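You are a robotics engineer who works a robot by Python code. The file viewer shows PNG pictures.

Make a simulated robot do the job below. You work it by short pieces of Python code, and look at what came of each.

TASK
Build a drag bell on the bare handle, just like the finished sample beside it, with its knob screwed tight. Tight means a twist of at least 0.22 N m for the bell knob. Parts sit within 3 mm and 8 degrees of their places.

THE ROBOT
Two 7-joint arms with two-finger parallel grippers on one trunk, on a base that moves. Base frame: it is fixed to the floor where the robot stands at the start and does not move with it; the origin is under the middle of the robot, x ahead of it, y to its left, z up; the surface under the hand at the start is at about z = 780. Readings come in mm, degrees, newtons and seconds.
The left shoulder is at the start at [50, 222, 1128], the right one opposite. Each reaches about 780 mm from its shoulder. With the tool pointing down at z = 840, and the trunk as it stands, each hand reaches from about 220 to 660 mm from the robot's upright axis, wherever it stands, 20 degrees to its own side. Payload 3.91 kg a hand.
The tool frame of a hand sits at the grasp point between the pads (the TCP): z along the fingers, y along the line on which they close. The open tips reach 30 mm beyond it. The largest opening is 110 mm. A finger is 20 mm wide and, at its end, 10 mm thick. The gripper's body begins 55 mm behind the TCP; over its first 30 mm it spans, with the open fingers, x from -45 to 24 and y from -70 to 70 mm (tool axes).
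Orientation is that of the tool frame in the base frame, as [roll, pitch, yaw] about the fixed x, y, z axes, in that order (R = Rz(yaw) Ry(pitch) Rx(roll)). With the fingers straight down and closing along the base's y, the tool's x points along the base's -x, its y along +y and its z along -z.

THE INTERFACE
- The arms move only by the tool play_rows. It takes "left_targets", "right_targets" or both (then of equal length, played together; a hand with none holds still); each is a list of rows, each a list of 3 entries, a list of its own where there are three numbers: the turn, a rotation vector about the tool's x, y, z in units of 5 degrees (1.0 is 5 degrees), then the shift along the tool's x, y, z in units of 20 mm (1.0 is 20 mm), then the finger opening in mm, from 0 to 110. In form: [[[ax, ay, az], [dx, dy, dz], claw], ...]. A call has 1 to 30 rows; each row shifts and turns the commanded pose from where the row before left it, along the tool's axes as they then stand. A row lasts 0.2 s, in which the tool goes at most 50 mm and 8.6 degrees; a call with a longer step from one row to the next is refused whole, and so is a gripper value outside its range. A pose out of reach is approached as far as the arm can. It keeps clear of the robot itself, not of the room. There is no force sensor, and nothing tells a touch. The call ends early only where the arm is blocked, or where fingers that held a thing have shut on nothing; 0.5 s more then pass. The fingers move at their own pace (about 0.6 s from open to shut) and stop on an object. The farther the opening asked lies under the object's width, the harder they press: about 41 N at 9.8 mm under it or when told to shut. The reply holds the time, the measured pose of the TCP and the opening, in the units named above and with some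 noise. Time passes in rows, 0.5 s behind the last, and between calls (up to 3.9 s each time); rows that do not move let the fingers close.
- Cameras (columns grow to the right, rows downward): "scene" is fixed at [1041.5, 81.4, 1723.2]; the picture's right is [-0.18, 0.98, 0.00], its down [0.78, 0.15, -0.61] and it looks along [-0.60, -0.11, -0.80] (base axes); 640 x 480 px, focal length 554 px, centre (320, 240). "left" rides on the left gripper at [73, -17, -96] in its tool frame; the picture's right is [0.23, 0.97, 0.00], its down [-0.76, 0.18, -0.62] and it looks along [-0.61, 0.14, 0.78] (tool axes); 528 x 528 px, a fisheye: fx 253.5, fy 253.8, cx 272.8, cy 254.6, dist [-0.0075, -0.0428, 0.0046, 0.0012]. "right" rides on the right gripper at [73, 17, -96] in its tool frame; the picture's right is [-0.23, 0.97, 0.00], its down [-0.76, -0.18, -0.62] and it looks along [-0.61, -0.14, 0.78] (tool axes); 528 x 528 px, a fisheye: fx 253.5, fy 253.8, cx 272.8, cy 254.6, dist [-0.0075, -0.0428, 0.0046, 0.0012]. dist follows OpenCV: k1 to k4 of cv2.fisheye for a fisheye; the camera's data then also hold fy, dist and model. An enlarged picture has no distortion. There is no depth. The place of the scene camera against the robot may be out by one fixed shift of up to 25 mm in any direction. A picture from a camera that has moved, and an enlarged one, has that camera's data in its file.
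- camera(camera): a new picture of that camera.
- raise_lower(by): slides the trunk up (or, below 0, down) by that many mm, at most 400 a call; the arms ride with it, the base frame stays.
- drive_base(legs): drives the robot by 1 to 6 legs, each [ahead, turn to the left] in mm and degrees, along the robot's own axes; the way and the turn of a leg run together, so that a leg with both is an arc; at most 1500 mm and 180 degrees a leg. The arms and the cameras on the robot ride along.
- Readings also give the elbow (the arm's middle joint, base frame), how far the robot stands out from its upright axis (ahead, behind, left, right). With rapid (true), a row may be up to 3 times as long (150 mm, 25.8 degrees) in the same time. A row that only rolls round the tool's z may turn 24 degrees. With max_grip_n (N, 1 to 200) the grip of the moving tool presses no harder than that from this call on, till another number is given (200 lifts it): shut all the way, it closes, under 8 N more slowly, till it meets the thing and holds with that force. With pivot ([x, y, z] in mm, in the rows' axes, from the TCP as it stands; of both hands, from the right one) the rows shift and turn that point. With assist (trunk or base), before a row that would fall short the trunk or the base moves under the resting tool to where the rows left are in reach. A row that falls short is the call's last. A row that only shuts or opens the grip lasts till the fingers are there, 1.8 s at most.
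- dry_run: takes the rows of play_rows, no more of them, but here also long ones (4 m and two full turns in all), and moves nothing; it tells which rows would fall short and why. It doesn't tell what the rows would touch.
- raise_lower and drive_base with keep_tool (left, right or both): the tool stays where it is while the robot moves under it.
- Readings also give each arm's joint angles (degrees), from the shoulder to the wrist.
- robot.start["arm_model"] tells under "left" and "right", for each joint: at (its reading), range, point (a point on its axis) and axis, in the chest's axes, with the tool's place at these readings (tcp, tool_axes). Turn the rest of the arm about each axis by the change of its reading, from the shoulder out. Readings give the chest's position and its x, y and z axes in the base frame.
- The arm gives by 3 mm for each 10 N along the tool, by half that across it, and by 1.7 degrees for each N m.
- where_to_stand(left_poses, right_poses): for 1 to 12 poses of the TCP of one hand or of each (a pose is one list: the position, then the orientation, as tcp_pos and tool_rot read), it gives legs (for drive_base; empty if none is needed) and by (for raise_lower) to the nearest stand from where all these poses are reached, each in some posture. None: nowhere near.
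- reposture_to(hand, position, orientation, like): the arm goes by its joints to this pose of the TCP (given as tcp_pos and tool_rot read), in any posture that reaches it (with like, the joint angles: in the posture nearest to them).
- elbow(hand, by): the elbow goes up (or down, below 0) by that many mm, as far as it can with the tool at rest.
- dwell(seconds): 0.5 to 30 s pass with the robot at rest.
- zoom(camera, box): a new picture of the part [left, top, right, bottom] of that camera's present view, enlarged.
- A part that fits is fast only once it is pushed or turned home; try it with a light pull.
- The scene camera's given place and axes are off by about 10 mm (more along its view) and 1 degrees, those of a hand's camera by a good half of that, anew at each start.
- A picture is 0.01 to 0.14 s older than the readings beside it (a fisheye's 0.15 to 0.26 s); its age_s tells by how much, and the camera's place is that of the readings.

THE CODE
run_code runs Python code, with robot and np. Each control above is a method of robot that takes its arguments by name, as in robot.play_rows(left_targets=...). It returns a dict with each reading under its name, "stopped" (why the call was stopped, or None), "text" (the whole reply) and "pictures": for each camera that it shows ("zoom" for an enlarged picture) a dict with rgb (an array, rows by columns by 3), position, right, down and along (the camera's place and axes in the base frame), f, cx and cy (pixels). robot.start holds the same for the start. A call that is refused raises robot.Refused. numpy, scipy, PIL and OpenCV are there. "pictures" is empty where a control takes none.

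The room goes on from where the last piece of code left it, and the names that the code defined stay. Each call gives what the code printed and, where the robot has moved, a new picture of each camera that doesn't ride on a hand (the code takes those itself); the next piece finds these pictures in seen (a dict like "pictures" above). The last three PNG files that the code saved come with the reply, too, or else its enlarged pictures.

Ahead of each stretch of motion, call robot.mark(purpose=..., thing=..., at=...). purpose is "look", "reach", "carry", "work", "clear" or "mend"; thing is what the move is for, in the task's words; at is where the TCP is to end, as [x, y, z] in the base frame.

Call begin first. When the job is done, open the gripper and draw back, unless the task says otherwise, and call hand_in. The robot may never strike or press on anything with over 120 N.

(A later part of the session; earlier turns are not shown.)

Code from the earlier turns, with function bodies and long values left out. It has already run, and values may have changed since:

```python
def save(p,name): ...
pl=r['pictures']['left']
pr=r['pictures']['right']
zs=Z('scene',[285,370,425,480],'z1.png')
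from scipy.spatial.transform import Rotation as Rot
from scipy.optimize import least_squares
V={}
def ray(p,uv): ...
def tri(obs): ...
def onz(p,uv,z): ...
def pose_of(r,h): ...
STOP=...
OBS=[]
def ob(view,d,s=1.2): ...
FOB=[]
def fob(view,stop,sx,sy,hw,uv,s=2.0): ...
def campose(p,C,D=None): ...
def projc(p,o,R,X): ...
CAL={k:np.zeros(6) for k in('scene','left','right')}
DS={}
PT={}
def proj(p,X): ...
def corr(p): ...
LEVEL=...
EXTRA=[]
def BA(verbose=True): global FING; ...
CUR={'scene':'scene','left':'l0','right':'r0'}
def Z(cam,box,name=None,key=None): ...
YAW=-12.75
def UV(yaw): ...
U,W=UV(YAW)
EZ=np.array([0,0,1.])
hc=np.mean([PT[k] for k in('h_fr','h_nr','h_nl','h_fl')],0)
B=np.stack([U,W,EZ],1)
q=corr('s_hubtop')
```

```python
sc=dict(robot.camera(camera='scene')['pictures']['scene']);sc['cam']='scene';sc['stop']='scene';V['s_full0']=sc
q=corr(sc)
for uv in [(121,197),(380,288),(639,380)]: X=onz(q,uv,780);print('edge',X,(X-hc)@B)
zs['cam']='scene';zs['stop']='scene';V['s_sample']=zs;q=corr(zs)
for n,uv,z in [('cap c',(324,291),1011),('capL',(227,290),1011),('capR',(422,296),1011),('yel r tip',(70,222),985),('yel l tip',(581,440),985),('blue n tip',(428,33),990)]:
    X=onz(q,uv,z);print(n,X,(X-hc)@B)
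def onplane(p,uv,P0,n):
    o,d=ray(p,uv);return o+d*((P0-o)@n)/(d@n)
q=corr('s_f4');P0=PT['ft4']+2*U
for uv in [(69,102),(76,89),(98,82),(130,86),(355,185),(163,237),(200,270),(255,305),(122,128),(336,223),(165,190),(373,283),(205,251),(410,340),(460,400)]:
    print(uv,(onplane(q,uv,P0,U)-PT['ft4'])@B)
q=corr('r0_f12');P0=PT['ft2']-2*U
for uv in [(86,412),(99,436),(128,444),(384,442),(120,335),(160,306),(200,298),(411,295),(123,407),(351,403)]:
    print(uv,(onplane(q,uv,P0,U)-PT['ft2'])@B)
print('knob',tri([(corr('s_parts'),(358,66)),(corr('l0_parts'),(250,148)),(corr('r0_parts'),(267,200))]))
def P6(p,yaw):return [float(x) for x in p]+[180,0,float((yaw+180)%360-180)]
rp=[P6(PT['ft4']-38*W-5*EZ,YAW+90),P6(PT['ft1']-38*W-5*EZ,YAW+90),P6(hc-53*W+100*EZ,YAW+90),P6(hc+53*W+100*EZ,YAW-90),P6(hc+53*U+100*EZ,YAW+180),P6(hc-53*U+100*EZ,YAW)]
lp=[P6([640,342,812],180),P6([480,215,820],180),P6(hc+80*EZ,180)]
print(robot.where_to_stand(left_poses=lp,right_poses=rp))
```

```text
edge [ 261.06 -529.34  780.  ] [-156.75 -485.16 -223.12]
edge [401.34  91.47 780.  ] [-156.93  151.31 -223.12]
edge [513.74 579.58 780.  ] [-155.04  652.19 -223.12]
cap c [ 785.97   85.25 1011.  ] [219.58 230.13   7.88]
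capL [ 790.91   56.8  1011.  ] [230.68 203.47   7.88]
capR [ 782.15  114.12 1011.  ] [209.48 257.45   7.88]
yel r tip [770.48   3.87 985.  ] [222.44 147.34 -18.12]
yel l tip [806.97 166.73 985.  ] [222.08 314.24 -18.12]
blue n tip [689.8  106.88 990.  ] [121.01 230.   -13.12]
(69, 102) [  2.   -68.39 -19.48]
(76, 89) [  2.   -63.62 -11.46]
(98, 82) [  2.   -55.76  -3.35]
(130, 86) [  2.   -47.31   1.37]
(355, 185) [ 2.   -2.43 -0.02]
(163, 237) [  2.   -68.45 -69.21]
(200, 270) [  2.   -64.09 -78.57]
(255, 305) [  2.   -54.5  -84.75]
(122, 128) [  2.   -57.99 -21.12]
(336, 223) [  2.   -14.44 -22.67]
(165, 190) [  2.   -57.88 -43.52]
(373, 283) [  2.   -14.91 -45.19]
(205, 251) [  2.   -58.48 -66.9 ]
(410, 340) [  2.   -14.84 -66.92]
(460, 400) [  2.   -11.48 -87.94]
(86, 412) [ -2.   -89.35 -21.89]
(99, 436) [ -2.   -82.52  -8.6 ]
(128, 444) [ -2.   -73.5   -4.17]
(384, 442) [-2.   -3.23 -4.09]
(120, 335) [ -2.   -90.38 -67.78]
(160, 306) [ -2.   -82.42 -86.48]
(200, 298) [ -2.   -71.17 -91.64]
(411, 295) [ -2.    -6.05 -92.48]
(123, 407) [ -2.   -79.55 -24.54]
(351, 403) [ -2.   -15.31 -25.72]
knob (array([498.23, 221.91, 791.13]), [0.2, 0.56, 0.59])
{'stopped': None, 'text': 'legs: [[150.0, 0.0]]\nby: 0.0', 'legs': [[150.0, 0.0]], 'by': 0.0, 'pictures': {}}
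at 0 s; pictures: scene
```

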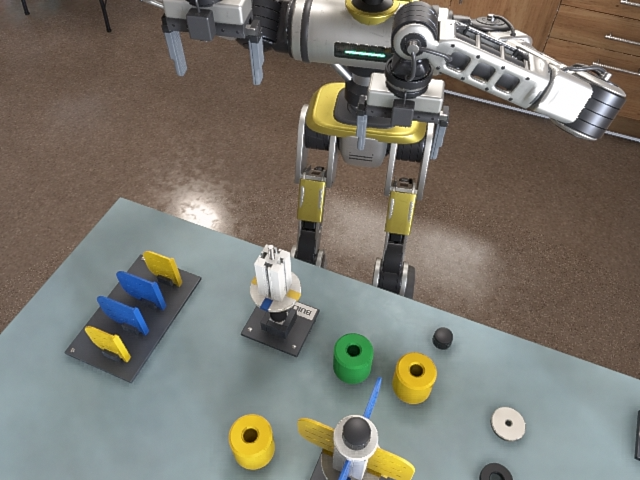

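```python
AM=robot.start['arm_model']
def fk(h,qd,full=False):
    m=AM[h];R=np.eye(3);t=np.zeros(3);pts=[]
    for i in range(7):
        a=np.array(m['axis'][i]);a/=np.linalg.norm(a);p=np.array(m['point'][i])
        pts.append(R@p+t)
        Ri=Rot.from_rotvec(a*np.radians(qd[i]-m['at'][i])).as_matrix()
        t=t+R@(p-Ri@p);R=R@Ri
    out=(R@np.array(m['tcp'])+t,R@np.array(m['tool_axes']).T)
    return out+(pts,) if full else out
def Rdown(yaw):return Rot.from_euler('xyz',[180,0,yaw],degrees=True).as_matrix()
def ik(h,p,R,q0,chest):
    rg=np.array(AM[h]['range']);q0=np.clip(q0,rg[:,0]+.6,rg[:,1]-.6)
    def f(q):
        t,Rr=fk(h,q);return np.concatenate([t+chest-p,np.degrees(Rot.from_matrix(Rr@R.T).as_rotvec())*3,(q-q0)*.004])
    s=least_squares(f,q0,bounds=(rg[:,0]+.5,rg[:,1]-.5));return s.x,np.abs(s.fun[:6]).max()
for dx in (110,130,150):
    print(dx)
    for h,L in(('right',rp),('left',lp)):
        for P in L:
            qq,e=ik(h,np.array(P[:3]),Rdown(P[5]),np.array(AM[h]['at'][:6]+[0]),np.array([dx,0,1128.]))
            print(h,np.round(P),np.round(qq),round(e,1))
pl2=dict(pl,cam='left',stop='l0');pr2=dict(pr,cam='right',stop='r0');V['l0_full']=pl2;V['r0_full']=pr2
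Z('scene',[270,70,450,300],'z1.png','s_legs')
for n,uv,y in [('hip front',(362,141),0),('kneeR',(313,185),-110),('kneeL',(403,195),110),('wheelL',(390,290),110)]:
    print(n,onplane(corr(sc),uv,np.array([0,y,0]),np.array([0,1.,0])))
for z in (700,800,900): print(z,onz(corr(sc),(362,141),z),onz(corr(sc),(362,163),z))
```

```text
110
right [ 640. -386.  872.  180.    0.   77.] [  96.   49. -115.   67.  -78.   73.  -63.] 0.0
right [ 466. -346.  873.  180.    0.   77.] [ 108.   77. -123.  118.  -94.   74.  -37.] 0.0
right [ 509. -142. 1103.  180.    0.   77.] [122.  38. -99. 103. -63.  95. -13.] 0.0
right [ 533.  -39. 1103.  180.    0. -103.] [ 151.    0. -143.   89.  -19.   69.  143.] 0.0
right [ 573. -102. 1103.  180.    0.  167.] [ 113.   26.  -92.   85.  -70.  100. -108.] 0.0
right [ 469.  -79. 1103.  180.    0.  -13.] [ 138.   27. -114.  107.  -49.   81.   81.] 0.0
left [ 640.  342.  812.  180.    0. -180.] [ 75.  46. -90.  67.  85. -76.  21.] 0.0
left [ 480.  215.  820.  180.    0. -180.] [ 69.  56. -89. 117.  72. -81.  62.] 0.0
left [ 521.  -91. 1083.  180.    0. -180.] [109.  -4. -86.  71. 107. -98.  77.] 0.0
130
right [ 640. -386.  872.  180.    0.   77.] [  98.   53. -116.   74.  -80.   73.  -60.] 0.0
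right [ 466. -346.  873.  180.    0.   77.] [ 109.   81. -124.  122.  -96.   75.  -36.] 0.0
right [ 509. -142. 1103.  180.    0.   77.] [123.  40. -98. 108. -62.  95. -10.] 0.0
right [ 533.  -39. 1103.  180.    0. -103.] [ 156.   -1. -145.   94.  -14.   66.  141.] 0.0
right [ 573. -102. 1103.  180.    0.  167.] [ 114.   28.  -91.   90.  -69.  100. -104.] 0.0
right [ 469.  -79. 1103.  180.    0.  -13.] [ 141.   27. -114.  112.  -47.   79.   83.] 0.0
left [ 640.  342.  812.  180.    0. -180.] [ 75.  50. -90.  74.  84. -76.  24.] 0.0
left [ 480.  215.  820.  180.    0. -180.] [ 68.  58. -89. 121.  70. -81.  65.] 0.0
left [ 521.  -91. 1083.  180.    0. -180.] [110.  -3. -86.  76. 109. -97.  81.] 0.0
150
right [ 640. -386.  872.  180.    0.   77.] [ 100.   57. -117.   80.  -81.   72.  -57.] 0.0
right [ 466. -346.  873.  180.    0.   77.] [ 109.   85. -124.  126.  -98.   77.  -36.] 0.0
right [ 509. -142. 1103.  180.    0.   77.] [125.  42. -98. 112. -60.  95.  -7.] 0.0
right [ 533.  -39. 1103.  180.    0. -103.] [ 160.   -3. -146.   98.  -10.   64.  140.] 0.0
right [ 573. -102. 1103.  180.    0.  167.] [ 114.   30.  -90.   95.  -68.  100. -100.] 0.0
right [ 469.  -79. 1103.  180.    0.  -13.] [ 143.   28. -114.  115.  -46.   78.   85.] 0.0
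left [ 640.  342.  812.  180.    0. -180.] [ 74.  54. -90.  80.  83. -76.  27.] 0.0
left [ 480.  215.  820.  180.    0. -180.] [ 67.  60. -89. 125.  69. -81.  67.] 0.0
left [ 521.  -91. 1083.  180.    0. -180.] [111.  -2. -86.  81. 110. -96.  85.] 0.0
hip front [ 26.69   0.   830.56]
kneeR [  83.56 -110.    715.74]
kneeL [259.08 110.   911.68]
wheelL [447.55 110.   848.99]
700 [-117.55  -11.96  700.  ] [-32.8   -0.35 700.  ]
800 [ -7.07  -2.8  800.  ] [ 69.5    7.69 800.  ]
900 [103.41   6.36 900.  ] [171.8   15.73 900.  ]
at 0 s; pictures: z1.png
```

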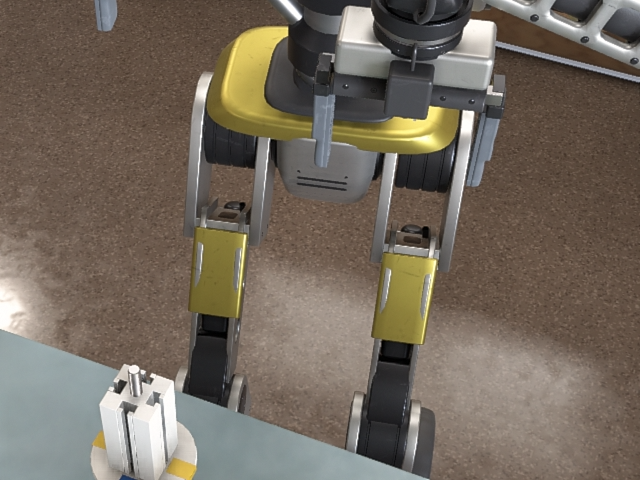

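```python
robot.mark(purpose='reach',thing='fins in the rack',at=[481,-198,1248])
r=robot.drive_base(legs=[[130,0]]);print(r['text']);LAST=r
print(robot.dry_run(right_targets=[[[0,0,18],[5,0,0],40]])['text'])
```

```text
clock: 1.5
left_tcp_pos: [458.0, 85.9, 1122.5]
left_tool_rot: [179.9, -0.1, -179.9]
left_width: 109.9
left_joint angles: [105.9, 29.5, -69.8, 111.3, 114.5, -110.0, 88.6]
left_elbow: [431.6, 352.5, 1206.5]
right_tcp_pos: [479.4, -198.9, 1246.4]
right_tool_rot: [180.0, 0.0, 180.0]
right_width: 110.1
right_joint angles: [139.3, 42.2, -94.8, 92.8, -49.9, 115.2, -121.7]
right_elbow: [332.5, -409.6, 1303.5]
trunk travel left (down, up): [-370.0, 112.0]
robot x, y, heading: [130.2, -0.7, 0.2]
stands out: [398.0, 293.0, 418.0, 472.0]
chest position: [129.1, -0.6, 1127.7]
chest axes: [[1.0, 0.0015, -0.0005], [-0.0015, 1.0, 0.0], [0.0005, 0.0, 1.0]]
every row is in reach
at 2 s; pictures: scene
```

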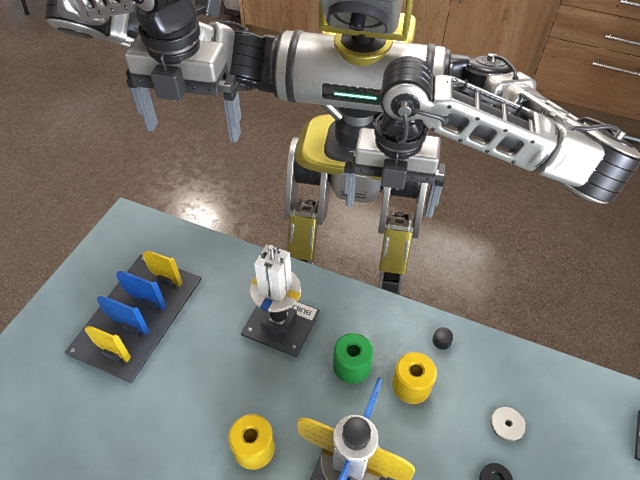

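```python
NST={'left':0,'right':0}
def newstop(h,r):
    NST[h]+=1;k=h[0]+str(NST[h]);STOP[k]=pose_of(r,h);CUR[h]=k;return k
def Cam(cam,name=None,key=None):
    p=dict(robot.camera(camera=cam)['pictures'][cam]);p['cam']=cam;p['stop']=CUR[cam]
    if name:save(p,name)
    if key:V[key]=p
    return p
def ZA(cam,X,half,name=None,key=None):
    p=Cam(cam);u,v=proj(p,X)[0];hy=half*(.75 if cam=='scene' else 1)
    Hh,Ww=p['rgb'].shape[:2];u=min(max(u,half),Ww-half);v=min(max(v,hy),Hh-hy)
    return Z(cam,[u-half,v-hy,u+half,v+hy],name,key)
newstop('left',r);newstop('right',r)
p=Cam('left','l.png','l1_full');print(p['position'],p['along'])
p=Cam('right','r.png','r1_full');print(p['position'],p['along'])
print([Cam('right')['position'] for i in range(4)])
```

```text
[ 385.9   67.9 1220.6] [ 0.61  0.14 -0.78]
[ 405.4 -180.3 1344.6] [ 0.61 -0.14 -0.78]
[array([ 405.4, -180.3, 1344.6]), array([ 405.4, -180.3, 1344.6]), array([ 405.4, -180.3, 1344.6]), array([ 405.4, -180.3, 1344.6])]
at 2 s; pictures: l.png, r.png
```

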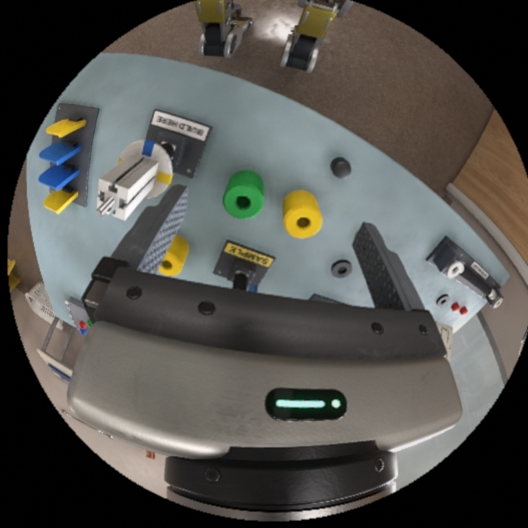

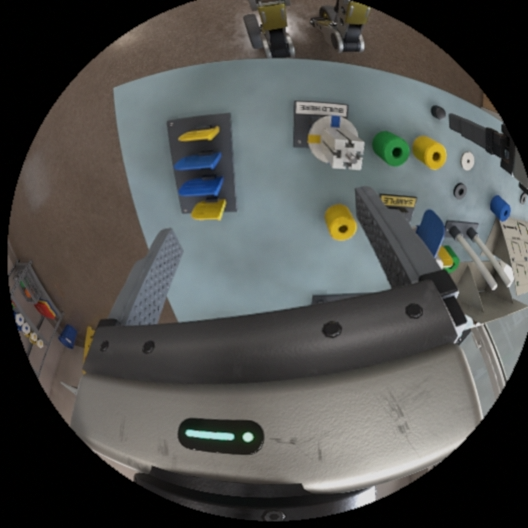

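```python
def mount(h):
    s=-1 if h=='left' else 1
    M=np.array([[-s*.228,.9736,0],[-.761,-s*.1781,-.6238],[-.6073,-s*.1423,.7816]]).T
    u,_,vt=np.linalg.svd(M);return np.array([73,s*16.8,-96.]),u@vt
def toolpose(p):
    m,M=mount(p['cam']);Rn=np.stack([p['right'],p['down'],p['along']],1);u,_,vt=np.linalg.svd(Rn);R=u@vt@M.T
    return p['position']-R@m,R
def newstop(h):
    NST[h]+=1;k=h[0]+str(NST[h]);CUR[h]=k;STOP[k]=toolpose(Cam(h,None,k+'_full'));return k
STOP['l1']=toolpose(V['l1_full']);STOP['r1']=toolpose(V['r1_full']);STOP['l0']=toolpose(V['l0_full']);STOP['r0']=toolpose(V['r0_full'])
for k in STOP:print(k,STOP[k][0],Rot.from_matrix(STOP[k][1]).as_euler('xyz',degrees=True))
Z('right',[288,95,372,179],'z1.png','r1_hub')
Z('right',[148,110,260,222],'z2.png','r1_rack')
Z('left',[88,105,215,232],'z3.png','l1_hub');
```

```text
r0 [ 351.12 -198.89 1247.93] [-180.     -0.05 -179.99]
l0 [ 330.45   85.61 1124.84] [ 180.      0.03 -180.  ]
l1 [ 458.85   84.87 1124.59] [ 179.93   -0.02 -179.96]
r1 [ 478.26 -196.78 1248.44] [ 179.87   -0.09 -179.92]
at 2 s; pictures: z1.png, z2.png, z3.png
```

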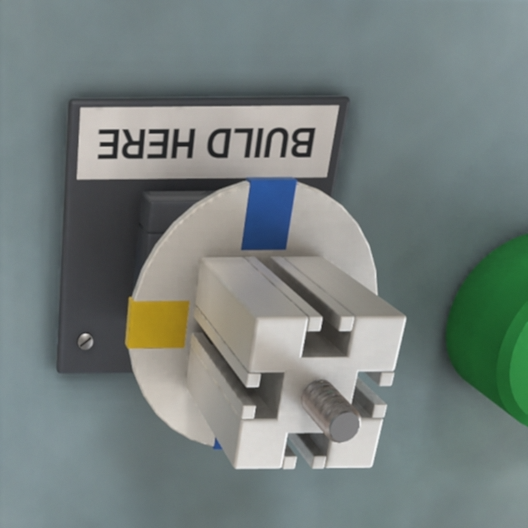

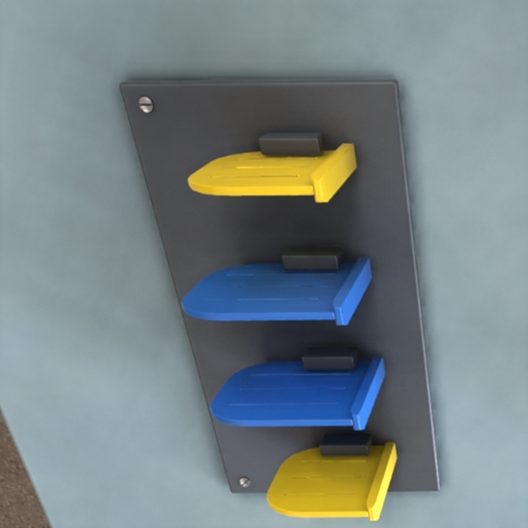

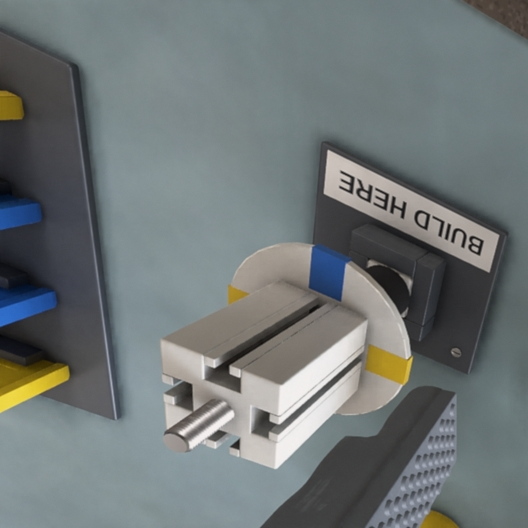

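```python
Z('right',[326,132,368,174],'z1.png','r1_hubtop')
Z('right',[370,95,480,205],'z2.png','r1_parts')
Z('left',[215,140,360,285],'z3.png','l1_parts');
```

```text
at 2 s; pictures: z1.png, z2.png, z3.png
```

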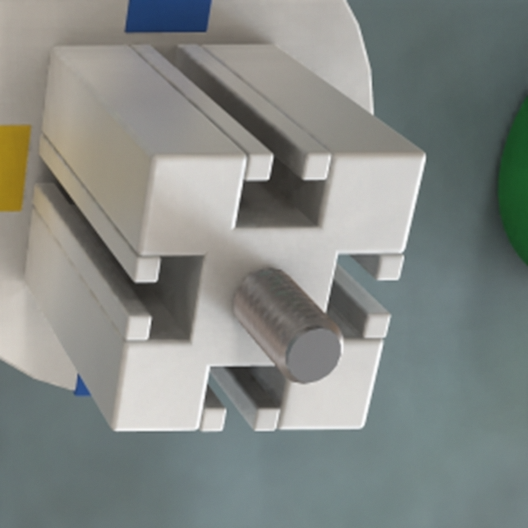

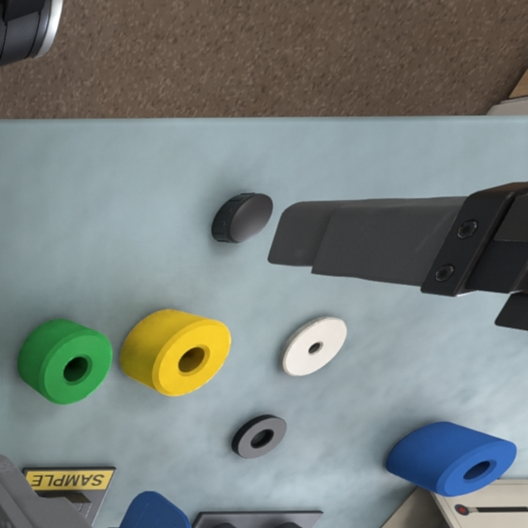

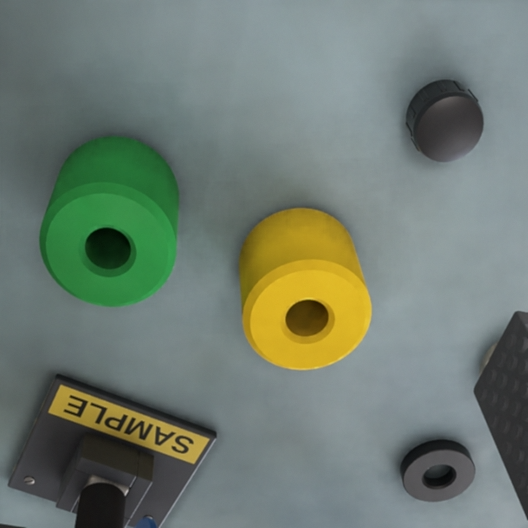

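```python
ob('r1_hub',{'bs_r':(85,341),'lab_nl':(339,105),'lab_fl':(327,177),'lab_nr':(80,107),'lab_fr':(77,180),'bc_fr':(57,373),'bc_nl':(348,97),'stud':(345,427)})
ob('r1_hubtop',{'h_nr':(151,155),'h_nl':(426,153),'h_fr':(114,431),'h_fl':(364,428),'sN_r':(234,228),'sN_l':(321,227),'sR_n':(205,255),'sR_f':(191,339),'sL_n':(337,254),'sF_r':(209,365),'stud':(314,356)},2)
ob('r1_rack',{'rs1':(146,104),'rs2':(244,482),'rc_nl':(397,81),'rc_fl':(439,490),'rc_fr':(231,492),'rc_nr':(120,83),'ft1':(322,192),'ft2':(341,316),'ft3':(359,423),'ft4':(374,515)})
ob('l1_hub',{'bs_l':(456,352),'lab_nl':(500,235),'lab_fl':(489,272),'lab_nr':(328,149),'lab_fr':(324,193),'bc_fl':(468,374),'bc_nl':(508,232),'stud':(176,442),'h_nr':(160,339),'h_nl':(279,386),'h_fl':(274,470),'rc_nl':(76,66),'rc_fl':(118,420)})
ob('r1_parts',{'yellow':(193,360),'cap':(316,348),'green':(77,369)})
ob('l1_parts',{'yellow':(307,320),'green':(108,251)})
import inspect
SP=np.array([.6,.6,.6,.1,.1,.1])
def BA(show=None):
    global FING
    names=sorted({o[1] for o in OBS});stops=sorted({V[o[0]]['stop'] for o in OBS}-{'scene'}|{o[1] for o in FOB})
    for n in names:
        if n not in PT:
            oo=[(corr(v),uv) for v,k,uv,s in OBS if k==n]
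            PT[n]=tri(oo)[0] if len({V[v]['stop'] for v,k,uv,s in OBS if k==n})>1 else onz(*oo[0],900)
    x0=np.concatenate([CAL['scene'],CAL['left'],CAL['right'],FING]+[DS.get(s,np.zeros(6)) for s in stops]+[PT[n] for n in names])
    def un(x):
        C={'scene':x[:6],'left':x[6:12],'right':x[12:18]};F=x[18:21]
        D={s:x[21+6*i:27+6*i] for i,s in enumerate(stops)};k=21+6*len(stops)
        P={n:x[k+3*i:k+3*i+3] for i,n in enumerate(names)};return C,F,D,P
    def res(x):
        C,F,D,P=un(x);r=[];cp={}
        def g(v):
            k=V[v]['stop']
            if k not in cp: cp[k]=campose(V[v],C,D)
            return cp[k]
        for v,k,uv,s in OBS: r.append((projc(V[v],*g(v),P[k])[0]-uv)/s)
        for v,st,sx,sy,hw,uv,s in FOB:
            t,R=STOP[st];e=D[st];E=Rot.from_rotvec(np.radians(e[3:])).as_matrix()
            X=t+e[:3]+E@R@np.array([sx*F[0],sy*(hw+F[2]),F[1]])
            r.append((projc(V[v],*g(v),X)[0]-uv)/s)
        r.append(C['scene']/[18,18,22,1,1,1]);r.append(C['left']/[4,4,5,.5,.5,.5]);r.append(C['right']/[4,4,5,.5,.5,.5])
        r.append((F-[10,30,0])/[1,.7,.5])
        for s in stops: r.append(D[s]/SP)
        for L in LEVEL:
            z=np.array([P[n][2] for n in L if n in P]);r.append((z-z.mean())/.4)
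        for f in EXTRA: r.append(np.atleast_1d(f(P)))
        return np.concatenate(r)
    sol=least_squares(res,x0,loss='soft_l1',f_scale=2,x_scale='jac',max_nfev=30)
    C,F,D,P=un(sol.x);CAL.update(C);DS.update(D);PT.update(P);FING=F
    sd=un(np.sqrt(np.diag(np.linalg.pinv(sol.jac.T@sol.jac))))
    for k in C:print(k,C[k],'+-',sd[0][k])
    print('finger',F,'cost',sol.cost)
    for s in stops[-6:]:print(s,D[s])
    for n in (show or []):print(n,P[n],'+-',sd[3][n],(P[n]-hc)@B)
    rr=res(sol.x)
    for i,o in enumerate(OBS+FOB):
        e=rr[2*i:2*i+2]
        if np.hypot(*e)>2.5:print('  big',o[:4] if i>=len(OBS) else o[:2],e)
BA(['h_fr','h_nr','h_nl','h_fl','stud','ft1','ft2','ft3','ft4','cap','rc_nl','rc_fl','bc_fl'])
```

```text
scene [  3.45 -15.54  -1.22   0.5    0.07   0.03] +- [2.1  3.08 2.29 0.2  0.13 0.12]
left [-1.97  2.25 -8.32 -0.34 -0.2   0.3 ] +- [0.5  0.66 0.79 0.18 0.15 0.11]
right [ 5.9  -1.24 -0.49 -0.24  0.28  0.16] +- [0.45 0.62 0.77 0.16 0.15 0.1 ]
finger [ 9.63 30.14  0.58] cost 67.1229116430541
l0 [ 0.28 -0.33 -0.39  0.03 -0.   -0.04]
l1 [-1.05  0.39  0.09 -0.01  0.   -0.01]
r0 [ 0.79  0.52  0.07  0.12  0.05 -0.06]
r1 [-0.14 -0.59  0.2  -0.1  -0.07  0.04]
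h_fr [ 538.68 -115.65 1003.1 ] +- [0.72 0.62 1.06] [ 22.73 -20.39  -0.02]
h_nr [ 496.38 -106.53 1002.83] +- [0.66 0.58 1.04] [-20.54 -20.83  -0.28]
h_nl [ 505.97  -64.33 1003.19] +- [0.67 0.58 1.05] [-20.5   22.44   0.07]
h_fl [ 547.3   -74.08 1004.32] +- [0.77 0.62 1.14] [21.95 22.05  1.21]
stud [ 522.27  -90.12 1032.92] +- [0.63 0.55 1.  ] [ 1.09  0.88 29.81]
ft1 [ 474.33 -307.7   878.42] +- [1.07 1.05 1.61] [   2.35 -221.91 -124.69]
ft2 [ 532.2  -321.48  877.93] +- [1.12 1.07 1.54] [  61.83 -222.58 -125.19]
ft3 [ 590.85 -334.89  877.02] +- [1.24 1.2  1.7 ] [ 121.99 -222.72 -126.1 ]
ft4 [ 648.66 -347.61  877.68] +- [1.28 1.24 1.62] [ 181.19 -222.36 -125.44]
cap [640.65 341.5  788.64] +- [1.46 1.63 2.13] [  21.29  447.99 -214.48]
rc_nl [ 445.68 -272.07  785.9 ] +- [1.22 1.11 2.  ] [ -33.46 -193.48 -217.22]
rc_fl [ 687.59 -327.23  786.08] +- [1.57 1.37 2.02] [ 214.66 -193.9  -217.03]
bc_fl [582.98 -43.02 786.58] +- [1.18 0.96 1.75] [  49.9    60.23 -216.54]
  big ('s_hub', 'h_fl') [1.1  5.76]
at 2 s; pictures: none, as the robot has not moved
```

```python
OBS[:]=[o for o in OBS if not(o[0]=='s_hub' and o[1]=='h_fl')]
CMD={'right':[np.array([478.8,-198.,1248.3]),Rdown(180.0),110.],'left':[np.array([458.3,85.4,1124.6]),Rdown(180.0),110.]}
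def yaw_of(R):return np.degrees(np.arctan2(R[1,0],R[0,0]))
def rows_from(h,poses):
    p,R,w=CMD[h];rows=[]
    for p2,R2,w2 in poses:
        rows.append([(np.degrees(Rot.from_matrix(R.T@R2).as_rotvec())/5).tolist(),(R.T@(p2-p)/20).tolist(),float(w2)]);p,R=p2,R2
    return rows
def path(h,pts,dyaw=0,w=None,R1=None,step=42,ang=8.2,n=None,rnd=40,yspan=(0,1),wspan=(0,1),ramp=1.5):
    """rounded polyline through pts; turn dyaw about base z (then small residual to R1)"""
    p0,R0,w0=CMD[h];w=w0 if w is None else w
    P=[np.array(p0,float)]+[np.array(x,float) for x in pts];C=[P[0]]
    for i in range(1,len(P)-1):
        a,b,c=P[i-1:i+2];d=min(rnd,np.linalg.norm(a-b)*.5,np.linalg.norm(c-b)*.5)
        A=b+(a-b)/np.linalg.norm(a-b)*d;Cc=b+(c-b)/np.linalg.norm(c-b)*d
        for t in np.linspace(0,1,12):C.append((1-t)**2*A+2*t*(1-t)*b+t*t*Cc)
    C.append(P[-1]);C=np.array(C);s=np.r_[0,np.cumsum(np.linalg.norm(np.diff(C,axis=0),axis=1)+1e-9)];L=s[-1]
    Rz=lambda a:Rot.from_euler('z',a,degrees=True).as_matrix()
    rv=np.zeros(3) if R1 is None else Rot.from_matrix((Rz(dyaw)@R0).T@R1).as_rotvec()
    def make(n):
        k=np.arange(n)+.5;v=np.minimum(1,np.minimum(k,n-k)/ramp+.1);f=np.cumsum(v)/v.sum();out=[]
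        for x in f:
            y=np.clip((x-yspan[0])/(yspan[1]-yspan[0]),0,1);z=np.clip((x-wspan[0])/(wspan[1]-wspan[0]),0,1)
            out.append((np.array([np.interp(x*L,s,C[:,j]) for j in range(3)]),Rz(dyaw*y)@R0@Rot.from_rotvec(rv*y).as_matrix(),w0+(w-w0)*z))
        return out
    if n:return make(n)
    for n in range(1,200):
        o=make(n);rw=rows_from(h,o)
        if max(np.linalg.norm(r[1]) for r in rw)*20<=step and max(np.linalg.norm(r[0]) for r in rw)*5<=ang:return o
def play(dry=False,quiet=False,**kw):
    global LAST
    hs={h:kw.pop(h) for h in('left','right') if h in kw};n=max(len(v) for v in hs.values())
    for h in hs: hs[h]=list(hs[h])+[hs[h][-1]]*(n-len(hs[h]))
    if dry:
        print(n,robot.dry_run(**{h+'_targets':rows_from(h,hs[h][:30]) for h in hs})['text']);return
    for i in range(0,n,30):
        r=robot.play_rows(**{h+'_targets':rows_from(h,hs[h][i:i+30]) for h in hs},**kw);LAST=r
        for h in hs: CMD[h]=list(hs[h][i:i+30][-1])
        if r['stopped']:print('STOPPED',r['stopped'],r['text']);break
    for h in hs:
        p,R=pose_of(r,h)
        print(h,n,'rows t',r['clock'],'pos',p,'err',p-CMD[h][0],'roterr',np.degrees(Rot.from_matrix(R@CMD[h][1].T).as_rotvec()),'w',r[h+'_width'],'q',r[h+'_joint angles'],'chest',r['chest position'])
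    return r
G=38
g1=PT['ft1']-G*W;g1[2]=935
pp=path('right',[g1+[0,0,70],g1],dyaw=YAW+90-180,w=36,yspan=(0,.9),wspan=(0,.6));play(right=pp,dry=True)
robot.mark(purpose='reach',thing='first yellow fin',at=g1.tolist())
r=play(right=pp);print(list(r['pictures']))
k=newstop('right');save(V[k+'_full'],'r.png');print(k,STOP[k][0])
```

```text
16 every row is in reach
right 16 rows t 5.2 pos [ 464.3 -343.8  933.5] err [-1.64  0.97 -1.5 ] roterr [-0.08  0.12  0.15] w 36.0 q [118.9, 82.3, -121.7, 123.5, -88.6, 85.5, -37.1] chest [129.2, -0.6, 1127.8]
[]
r2 [ 464.01 -344.95  932.57]
at 5 s; pictures: scene, r.png
```

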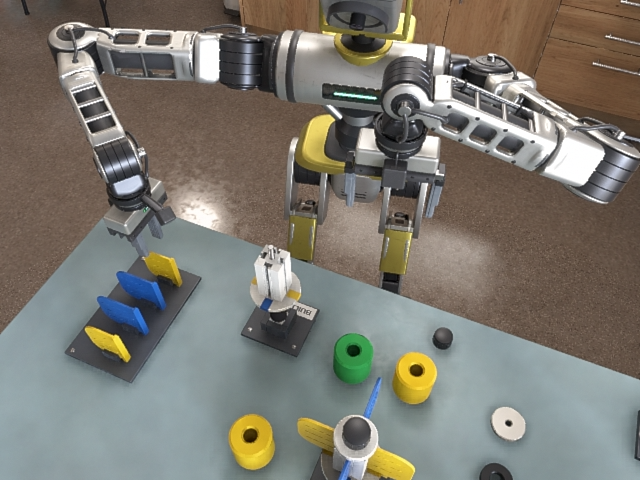

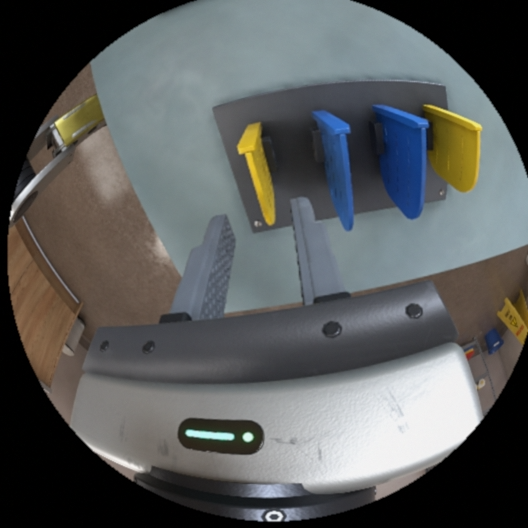

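```python
Z('right',[200,92,360,262],'z1.png','r2_a')
Z('right',[345,70,495,230],'z2.png','r2_b')
Z('scene',[110,215,200,290],'z3.png','s_r2');
```

```text
at 5 s; pictures: z1.png, z2.png, z3.png
```

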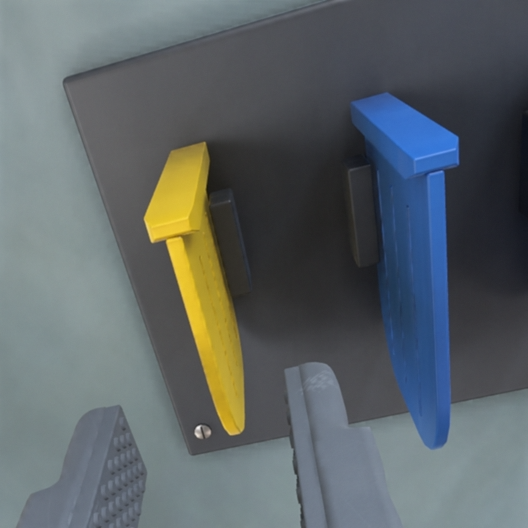

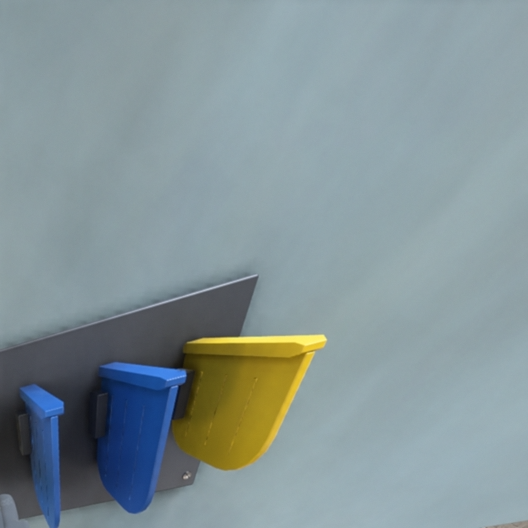

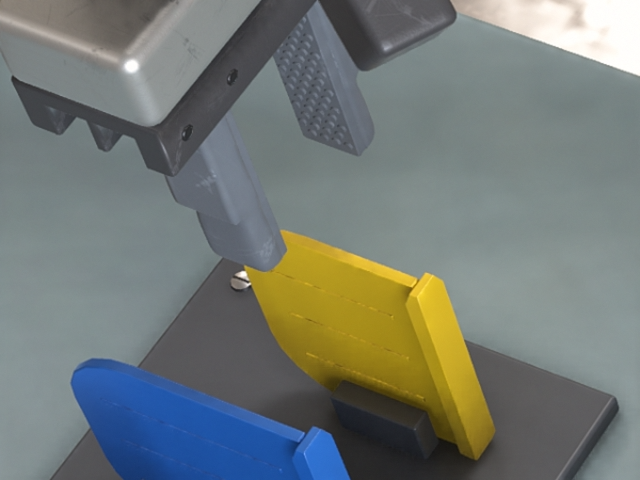

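```python
ob('r2_a',{'rs1':(203,431),'rc_nl':(64,80),'rc_nr':(191,455),'ft1':(170,231),'ft2':(436,161)},1.5)
ob('r2_b',{'rs2':(186,475),'rc_fl':(258,275),'ft3':(176,379),'ft4':(315,345)},1.5)
fob('r2_a','r2',1,-1,18,(120,405));fob('r2_a','r2',-1,-1,18,(147,472));fob('r2_a','r2',1,1,18,(284,369))
fob('s_r2','r2',1,-1,18,(359,155));fob('s_r2','r2',-1,-1,18,(305,134))
BA(['h_fr','h_nr','h_nl','h_fl','stud','ft1','ft2','ft3','ft4','cap','rc_nl','rc_fl','bc_fl'])
def tpose(k):
    t,R=STOP[k];e=DS.get(k,np.zeros(6));return t+e[:3],Rot.from_rotvec(np.radians(e[3:])).as_matrix()@R
def intool(k,X):
    t,R=tpose(k);return (X-t)@R
print(tpose('r2')[0],CMD['right'][0])
q=corr('r2_a')
for uv in [(170,231),(175,240),(215,388),(435,175),(441,385),(414,159),(458,148),(459,164),(415,174),(148,229),(188,219),(192,233),(152,242)]:print(uv,intool('r2',onz(q,uv,PT['ft1'][2])))
```

```text
scene [  2.27 -16.77  -3.18   0.42   0.16   0.01] +- [1.97 2.65 1.73 0.16 0.11 0.09]
left [-2.29  2.53 -8.77 -0.25 -0.11  0.44] +- [0.43 0.59 0.76 0.14 0.13 0.1 ]
right [ 6.12 -1.06 -1.18 -0.2   0.21  0.27] +- [0.34 0.53 0.71 0.11 0.11 0.1 ]
finger [ 9.64 30.16  0.83] cost 71.68291280031501
l0 [ 0.06 -0.04 -0.35  0.05  0.01 -0.07]
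l1 [-1.03  0.69 -0.12 -0.01 -0.   -0.  ]
r0 [ 0.24  0.19 -0.03  0.16  0.12 -0.06]
r1 [-0.38 -1.18 -0.18 -0.06 -0.04  0.05]
r2 [ 1.23  0.09  0.79 -0.07  0.04 -0.07]
h_fr [ 538.33 -115.79 1002.24] +- [0.55 0.49 0.94] [ 22.42 -20.61  -0.88]
h_nr [ 495.97 -106.54 1001.98] +- [0.5  0.45 0.93] [-20.94 -20.94  -1.13]
h_nl [ 505.63  -64.26 1002.39] +- [0.54 0.47 0.94] [-20.85  22.44  -0.72]
h_fl [ 547.78  -73.78 1002.57] +- [0.62 0.52 0.98] [22.36 22.45 -0.54]
stud [ 521.95  -90.19 1032.27] +- [0.5  0.45 0.91] [ 0.79  0.75 29.16]
ft1 [ 472.92 -308.79  876.16] +- [0.71 0.63 1.33] [   1.21 -223.28 -126.95]
ft2 [ 531.28 -322.39  875.58] +- [0.73 0.61 1.18] [  61.14 -223.67 -127.53]
ft3 [ 590.27 -335.74  874.64] +- [0.86 0.76 1.33] [ 121.61 -223.67 -128.47]
ft4 [ 648.23 -348.82  875.22] +- [0.84 0.76 1.15] [ 181.03 -223.63 -127.89]
cap [641.13 343.03 787.42] +- [1.28 1.26 1.71] [  21.42  449.59 -215.7 ]
rc_nl [ 444.83 -272.69  782.85] +- [0.77 0.6  1.37] [ -34.15 -194.28 -220.26]
rc_fl [ 687.73 -328.15  783.19] +- [1.04 0.88 1.37] [ 215.   -194.76 -219.92]
bc_fl [582.74 -42.68 784.54] +- [0.86 0.69 1.3 ] [  49.6    60.5  -218.57]
  big ('r2_a', 'ft1') [ 0.99 -2.6 ]
[ 465.24 -344.85  933.35] [ 465.94 -344.77  935.  ]
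(170, 231) [36.19 -1.   57.16]
(175, 240) [34.02 -0.46 57.16]
(215, 388) [-5.08 -1.09 57.19]
(435, 175) [33.96 58.79 57.11]
(441, 385) [-18.32  58.32  57.15]
(414, 159) [38.17 54.51 57.11]
(458, 148) [38.12 63.79 57.1 ]
(459, 164) [34.95 63.94 57.1 ]
(415, 174) [35.17 54.54 57.11]
(148, 229) [37.77 -5.78 57.17]
(188, 219) [37.72  3.74 57.16]
(192, 233) [34.6   3.79 57.16]
(152, 242) [34.83 -5.78 57.17]
at 5 s; pictures: none, as the robot has not moved
```

```python
hc=np.mean([PT[k] for k in('h_fr','h_nr','h_nl','h_fl')],0);print(hc)
g=CMD['right'][0]-0.7*U;g[2]=867.5
robot.mark(purpose='reach',thing='first yellow fin',at=g.tolist())
pp=path('right',[g],step=30);pp.append((pp[-1][0],pp[-1][1],0))
r=play(right=pp)
k=newstop('right');save(V[k+'_full'],'r.png');print(k,STOP[k][0])
Z('right',[170,120,330,300],'z1.png',k+'_a')
Z('scene',[125,235,205,295],'z3.png','s_'+k);
```

```text
[ 521.93  -90.1  1002.3 ]
right 5 rows t 6.9 pos [ 465.6 -343.9  866.4] err [ 0.34  0.71 -1.1 ] roterr [-0.08  0.12  0.15] w 3.2 q [109.0, 80.0, -125.9, 121.7, -96.3, 73.9, -35.6] chest [129.3, -0.6, 1127.8]
r3 [ 465.21 -343.89  865.76]
at 7 s; pictures: scene, r.png, z1.png, z3.png
```

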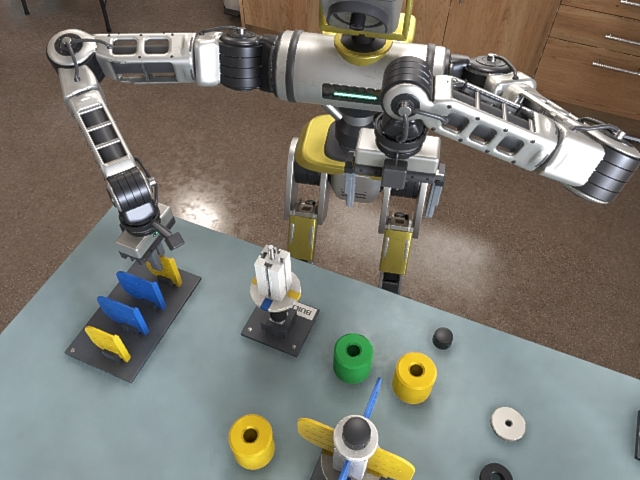

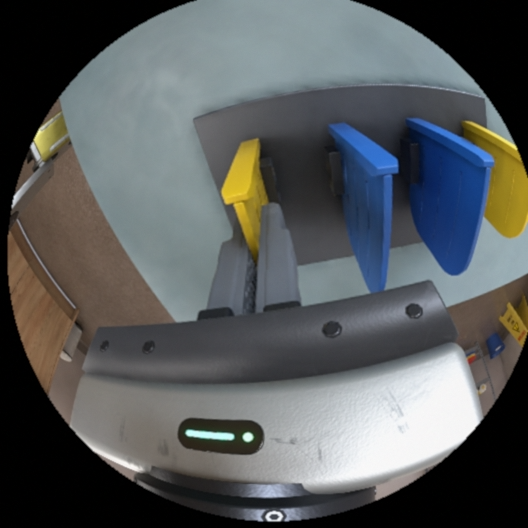

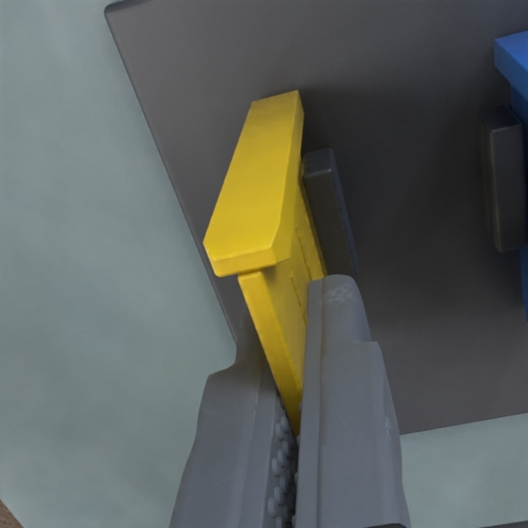

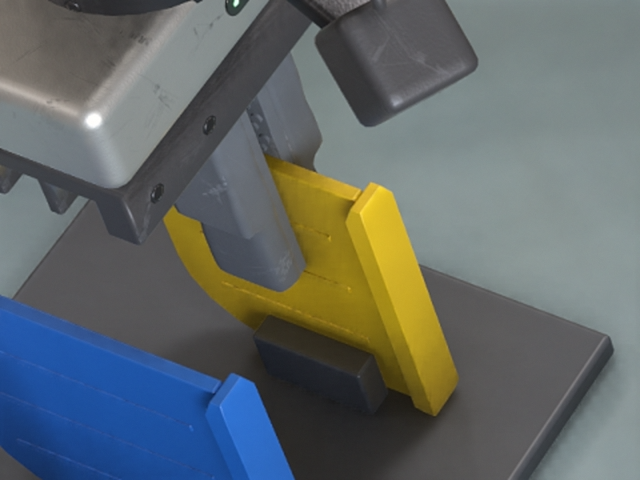

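```python
RG=52.0
t=hc-RG*W;t[2]=1094
p0=CMD['right'][0]
pp=path('right',[[p0[0],p0[1],1110],t+[0,0,12]-40*W,t],rnd=130)
print(np.array([x[0] for x in pp]));play(right=pp,dry=True)
robot.mark(purpose='carry',thing='first yellow fin',at=t.tolist())
r=play(right=pp)
k=newstop('right');print(k,STOP[k][0])
Z('right',[200,80,330,230],'z1.png',k+'_a')
Z('scene',[232,212,312,272],'z2.png','s_'+k);
kl=newstop('left');print(kl,STOP[kl][0]);Z('left',[60,185,130,265],'z3.png',kl+'_a');
```

```text
[[ 465.26 -344.61  884.25]
 [ 465.26 -344.61  922.9 ]
 [ 465.26 -344.61  961.55]
 [ 465.26 -344.61 1000.2 ]
 [ 465.39 -344.   1038.84]
 [ 467.68 -333.62 1075.7 ]
 [ 473.86 -305.63 1100.58]
 [ 481.98 -268.85 1107.84]
 [ 490.3  -231.12 1107.25]
 [ 498.63 -193.39 1106.17]
 [ 506.91 -156.46 1098.81]
 [ 510.45 -140.81 1094.  ]]
12 every row is in reach
right 12 rows t 10.3 pos [ 511.6 -139.1 1093.7] err [ 1.15  1.71 -0.3 ] roterr [-0.08  0.12  0.15] w 3.2 q [125.0, 39.5, -102.2, 108.1, -61.3, 92.2, -11.0] chest [129.3, -0.6, 1127.7]
r4 [ 510.53 -141.35 1094.17]
l2 [ 459.     84.87 1124.83]
at 10 s; pictures: scene, z1.png, z2.png, z3.png
```

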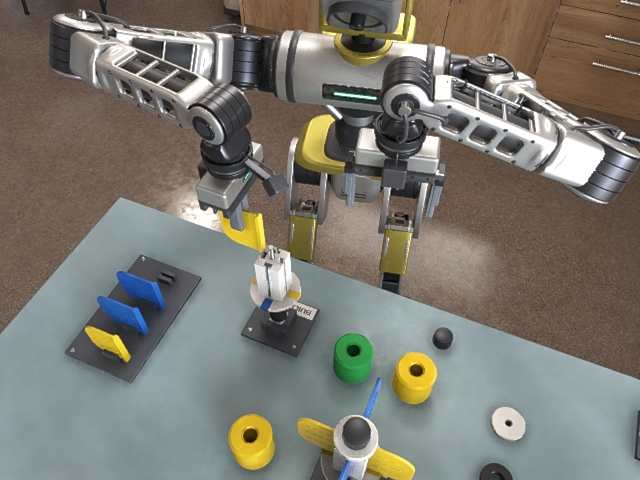

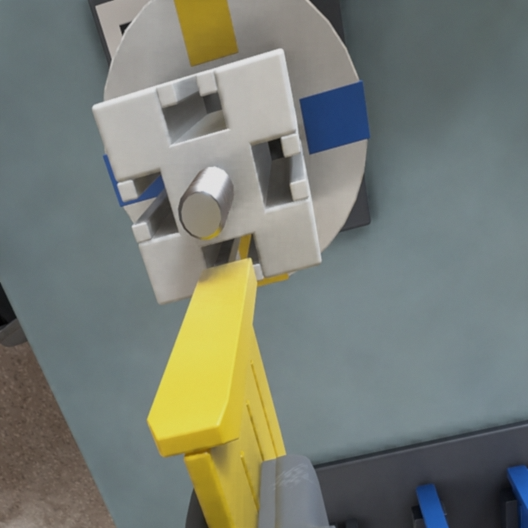

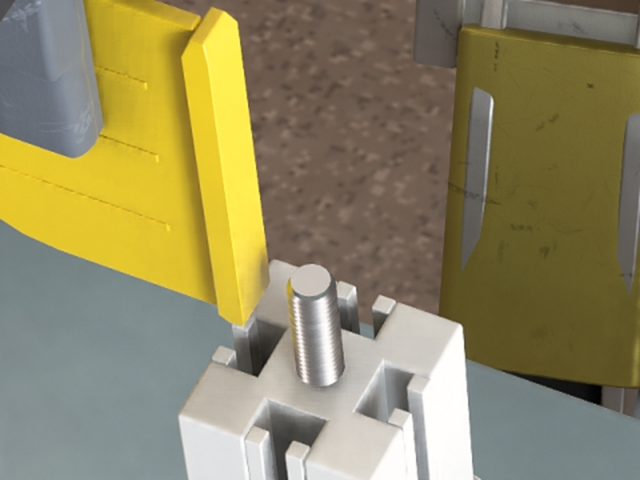

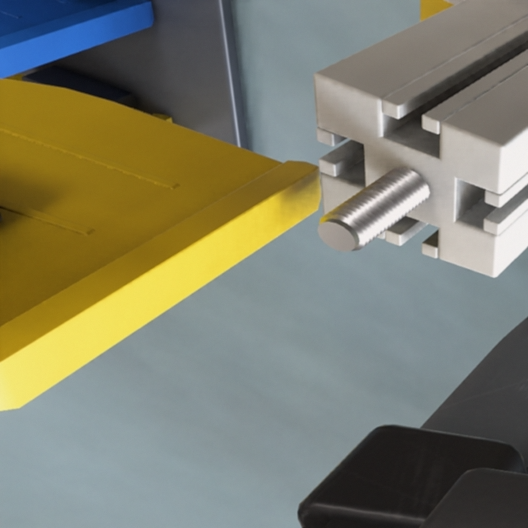

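```python
ob('r4_a',{'h_nl':(92,106),'h_fl':(283,48),'h_fr':(321,263),'h_nr':(158,304),'sL_n':(171,145),'sL_f':(229,129),'sF_l':(250,144),'sF_r':(265,209),'sN_r':(179,233),'sR_f':(254,233),'stud':(200,214)},1.5)
ob('l2_a',{'h_nr':(314,73),'h_fl':(494,278),'stud':(337,236),'sN_r':(383,137),'sN_l':(440,159),'sL_n':(455,177),'sL_f':(454,223),'sR_n':(364,143),'sR_f':(366,187)},2)
BA(['h_fr','h_nr','h_nl','h_fl','stud','sR_f','sR_n','sL_f','sL_n','sF_l','sF_r','sN_l','sN_r'])
Z('right',[240,135,284,179],'z1.png','r4_b')
Z('scene',[252,240,280,261],'z2.png','s_r4b')
Z('left',[88,192,118,222],'z3.png','l2_b');
```

```text
scene [  1.06 -17.93  -2.72   0.36   0.2    0.06] +- [1.87 2.52 1.62 0.15 0.11 0.09]
left [-2.2   2.44 -8.73 -0.28 -0.14  0.45] +- [0.42 0.59 0.74 0.13 0.12 0.1 ]
right [ 6.18 -1.11 -1.08 -0.21  0.18  0.29] +- [0.33 0.53 0.7  0.11 0.11 0.09]
finger [ 9.63 30.16  0.81] cost 81.32728416182343
l1 [-0.95  0.39  0.08 -0.03 -0.   -0.01]
l2 [-0.11  0.27 -0.18  0.03  0.01  0.01]
r0 [ 0.22  0.06  0.13  0.17  0.11 -0.08]
r1 [-0.48 -1.4  -0.05 -0.06 -0.04  0.03]
r2 [ 1.05 -0.05  1.17 -0.08  0.03 -0.08]
r4 [ 0.19  0.66 -0.6   0.02  0.    0.02]
h_fr [ 538.22 -116.26 1002.7 ] +- [0.42 0.43 0.92] [ 21.67 -21.93   0.41]
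h_nr [ 495.88 -106.88 1002.43] +- [0.39 0.39 0.9 ] [-21.7  -22.12   0.13]
h_nl [ 505.62  -64.63 1002.82] +- [0.42 0.4  0.92] [-21.53  21.24   0.53]
h_fl [ 548.09  -74.13 1002.77] +- [0.46 0.43 0.94] [21.99 21.34  0.48]
stud [ 521.84  -90.58 1032.73] +- [0.39 0.39 0.89] [ 0.02 -0.49 30.43]
sR_f [ 526.   -102.6  1002.59] +- [0.42 0.41 0.92] [  6.73 -11.3    0.29]
sR_n [ 512.8   -99.65 1002.74] +- [0.46 0.43 0.94] [ -6.79 -11.33   0.44]
sL_f [ 531.04  -81.29 1002.78] +- [0.45 0.43 0.93] [ 6.94 10.6   0.49]
sL_n [ 517.44  -78.42 1002.95] +- [0.43 0.41 0.93] [-6.96 10.39  0.65]
sF_l [ 534.03  -86.19 1002.65] +- [0.47 0.44 0.96] [10.94  6.48  0.35]
sF_r [ 530.8   -99.68 1002.85] +- [0.42 0.42 0.92] [10.77 -7.39  0.56]
sN_l [ 512.83  -81.19 1002.84] +- [0.43 0.42 0.92] [-10.84   6.67   0.54]
sN_r [ 509.71  -94.75 1002.69] +- [0.43 0.41 0.93] [-10.89  -7.24   0.39]
  big ('r0_hubtop', 'sL_f') [-2.44  1.34]
  big ('r2_a', 'ft1') [ 0.96 -2.53]
at 10 s; pictures: z1.png, z2.png, z3.png
```

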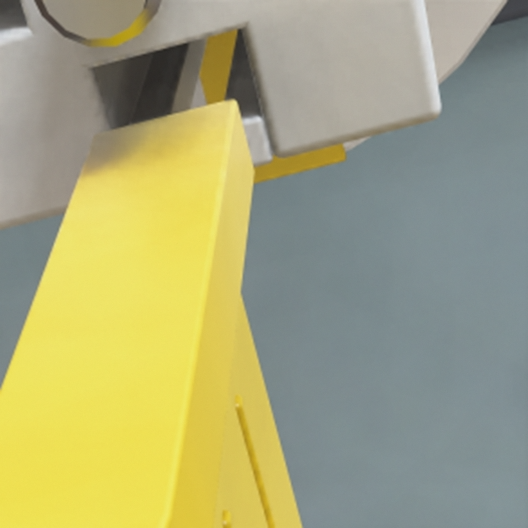

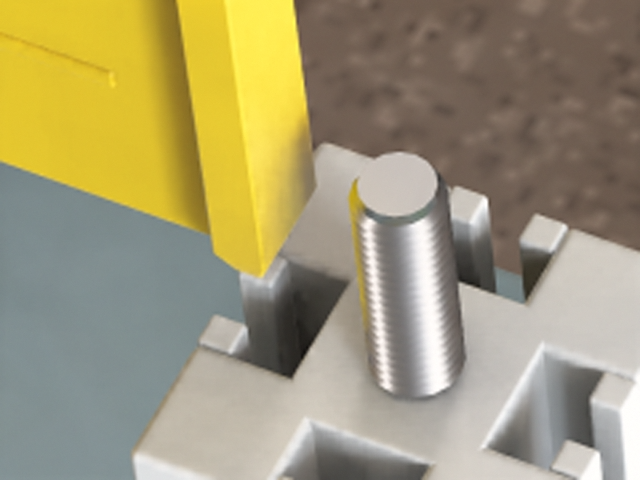

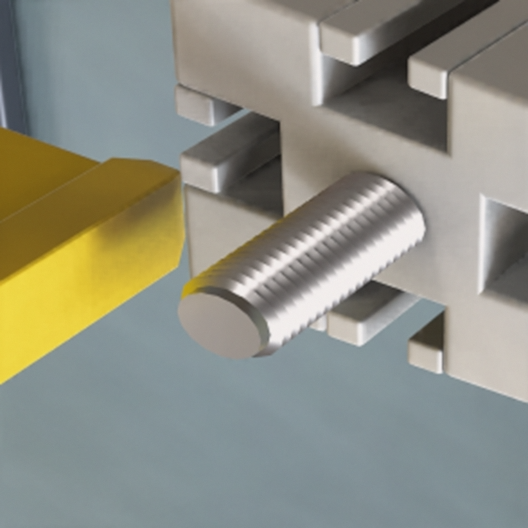

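```python
hc=np.mean([PT[k] for k in('h_fr','h_nr','h_nl','h_fl')],0);print(hc)
for n,oo in {'end_n':[('r4_b',(95,133)),('l2_b',(180,171))],'end_f':[('r4_b',(234,99)),('l2_b',(184,235)),('s_r4b',(259,276))],'top_f':[('r4_a',(219,426)),('s_r4',(201,46))],'top_n':[('r4_a',(156,441)),('s_r4',(225,11))],'top_fb':[('r4_a',(222,443)),('s_r4',(190,42))],'top_nb':[('r4_a',(162,457)),('s_r4',(213,7))],'sh_n':[('r4_a',(147,420)),('s_r4',(238,22))],'sh_fb':[('r4_a',(238,437)),('s_r4',(181,62))]}.items():
    X,e=tri([(corr(v),uv) for v,uv in oo]);print(n,(X-hc)@B,e,intool('r4',X))
```

```text
[ 521.95  -90.48 1002.68]
end_n [ -5.8  -13.26  14.13] [0.15, 0.15] [38.26 -5.85 76.73]
end_f [  4.85 -14.41  12.24] [0.89, 0.43, 0.66] [37.09  4.8  78.63]
top_f [  4.83 -15.07 100.87] [0.01, 0.01] [ 36.37   4.79 -10.01]
top_n [ -3.95 -14.62 101.78] [0.19, 0.19] [ 36.84  -3.99 -10.91]
top_fb [  4.4  -17.72 100.38] [0.09, 0.09] [33.72  4.35 -9.51]
top_nb [ -3.99 -17.13 101.72] [0.16, 0.16] [ 34.33  -4.04 -10.86]
sh_n [ -5.32 -12.98  97.87] [0.21, 0.21] [38.49 -5.35 -7.01]
sh_fb [  5.89 -19.45  95.47] [0.21, 0.21] [31.99  5.83 -4.6 ]
at 10 s; pictures: none, as the robot has not moved
```

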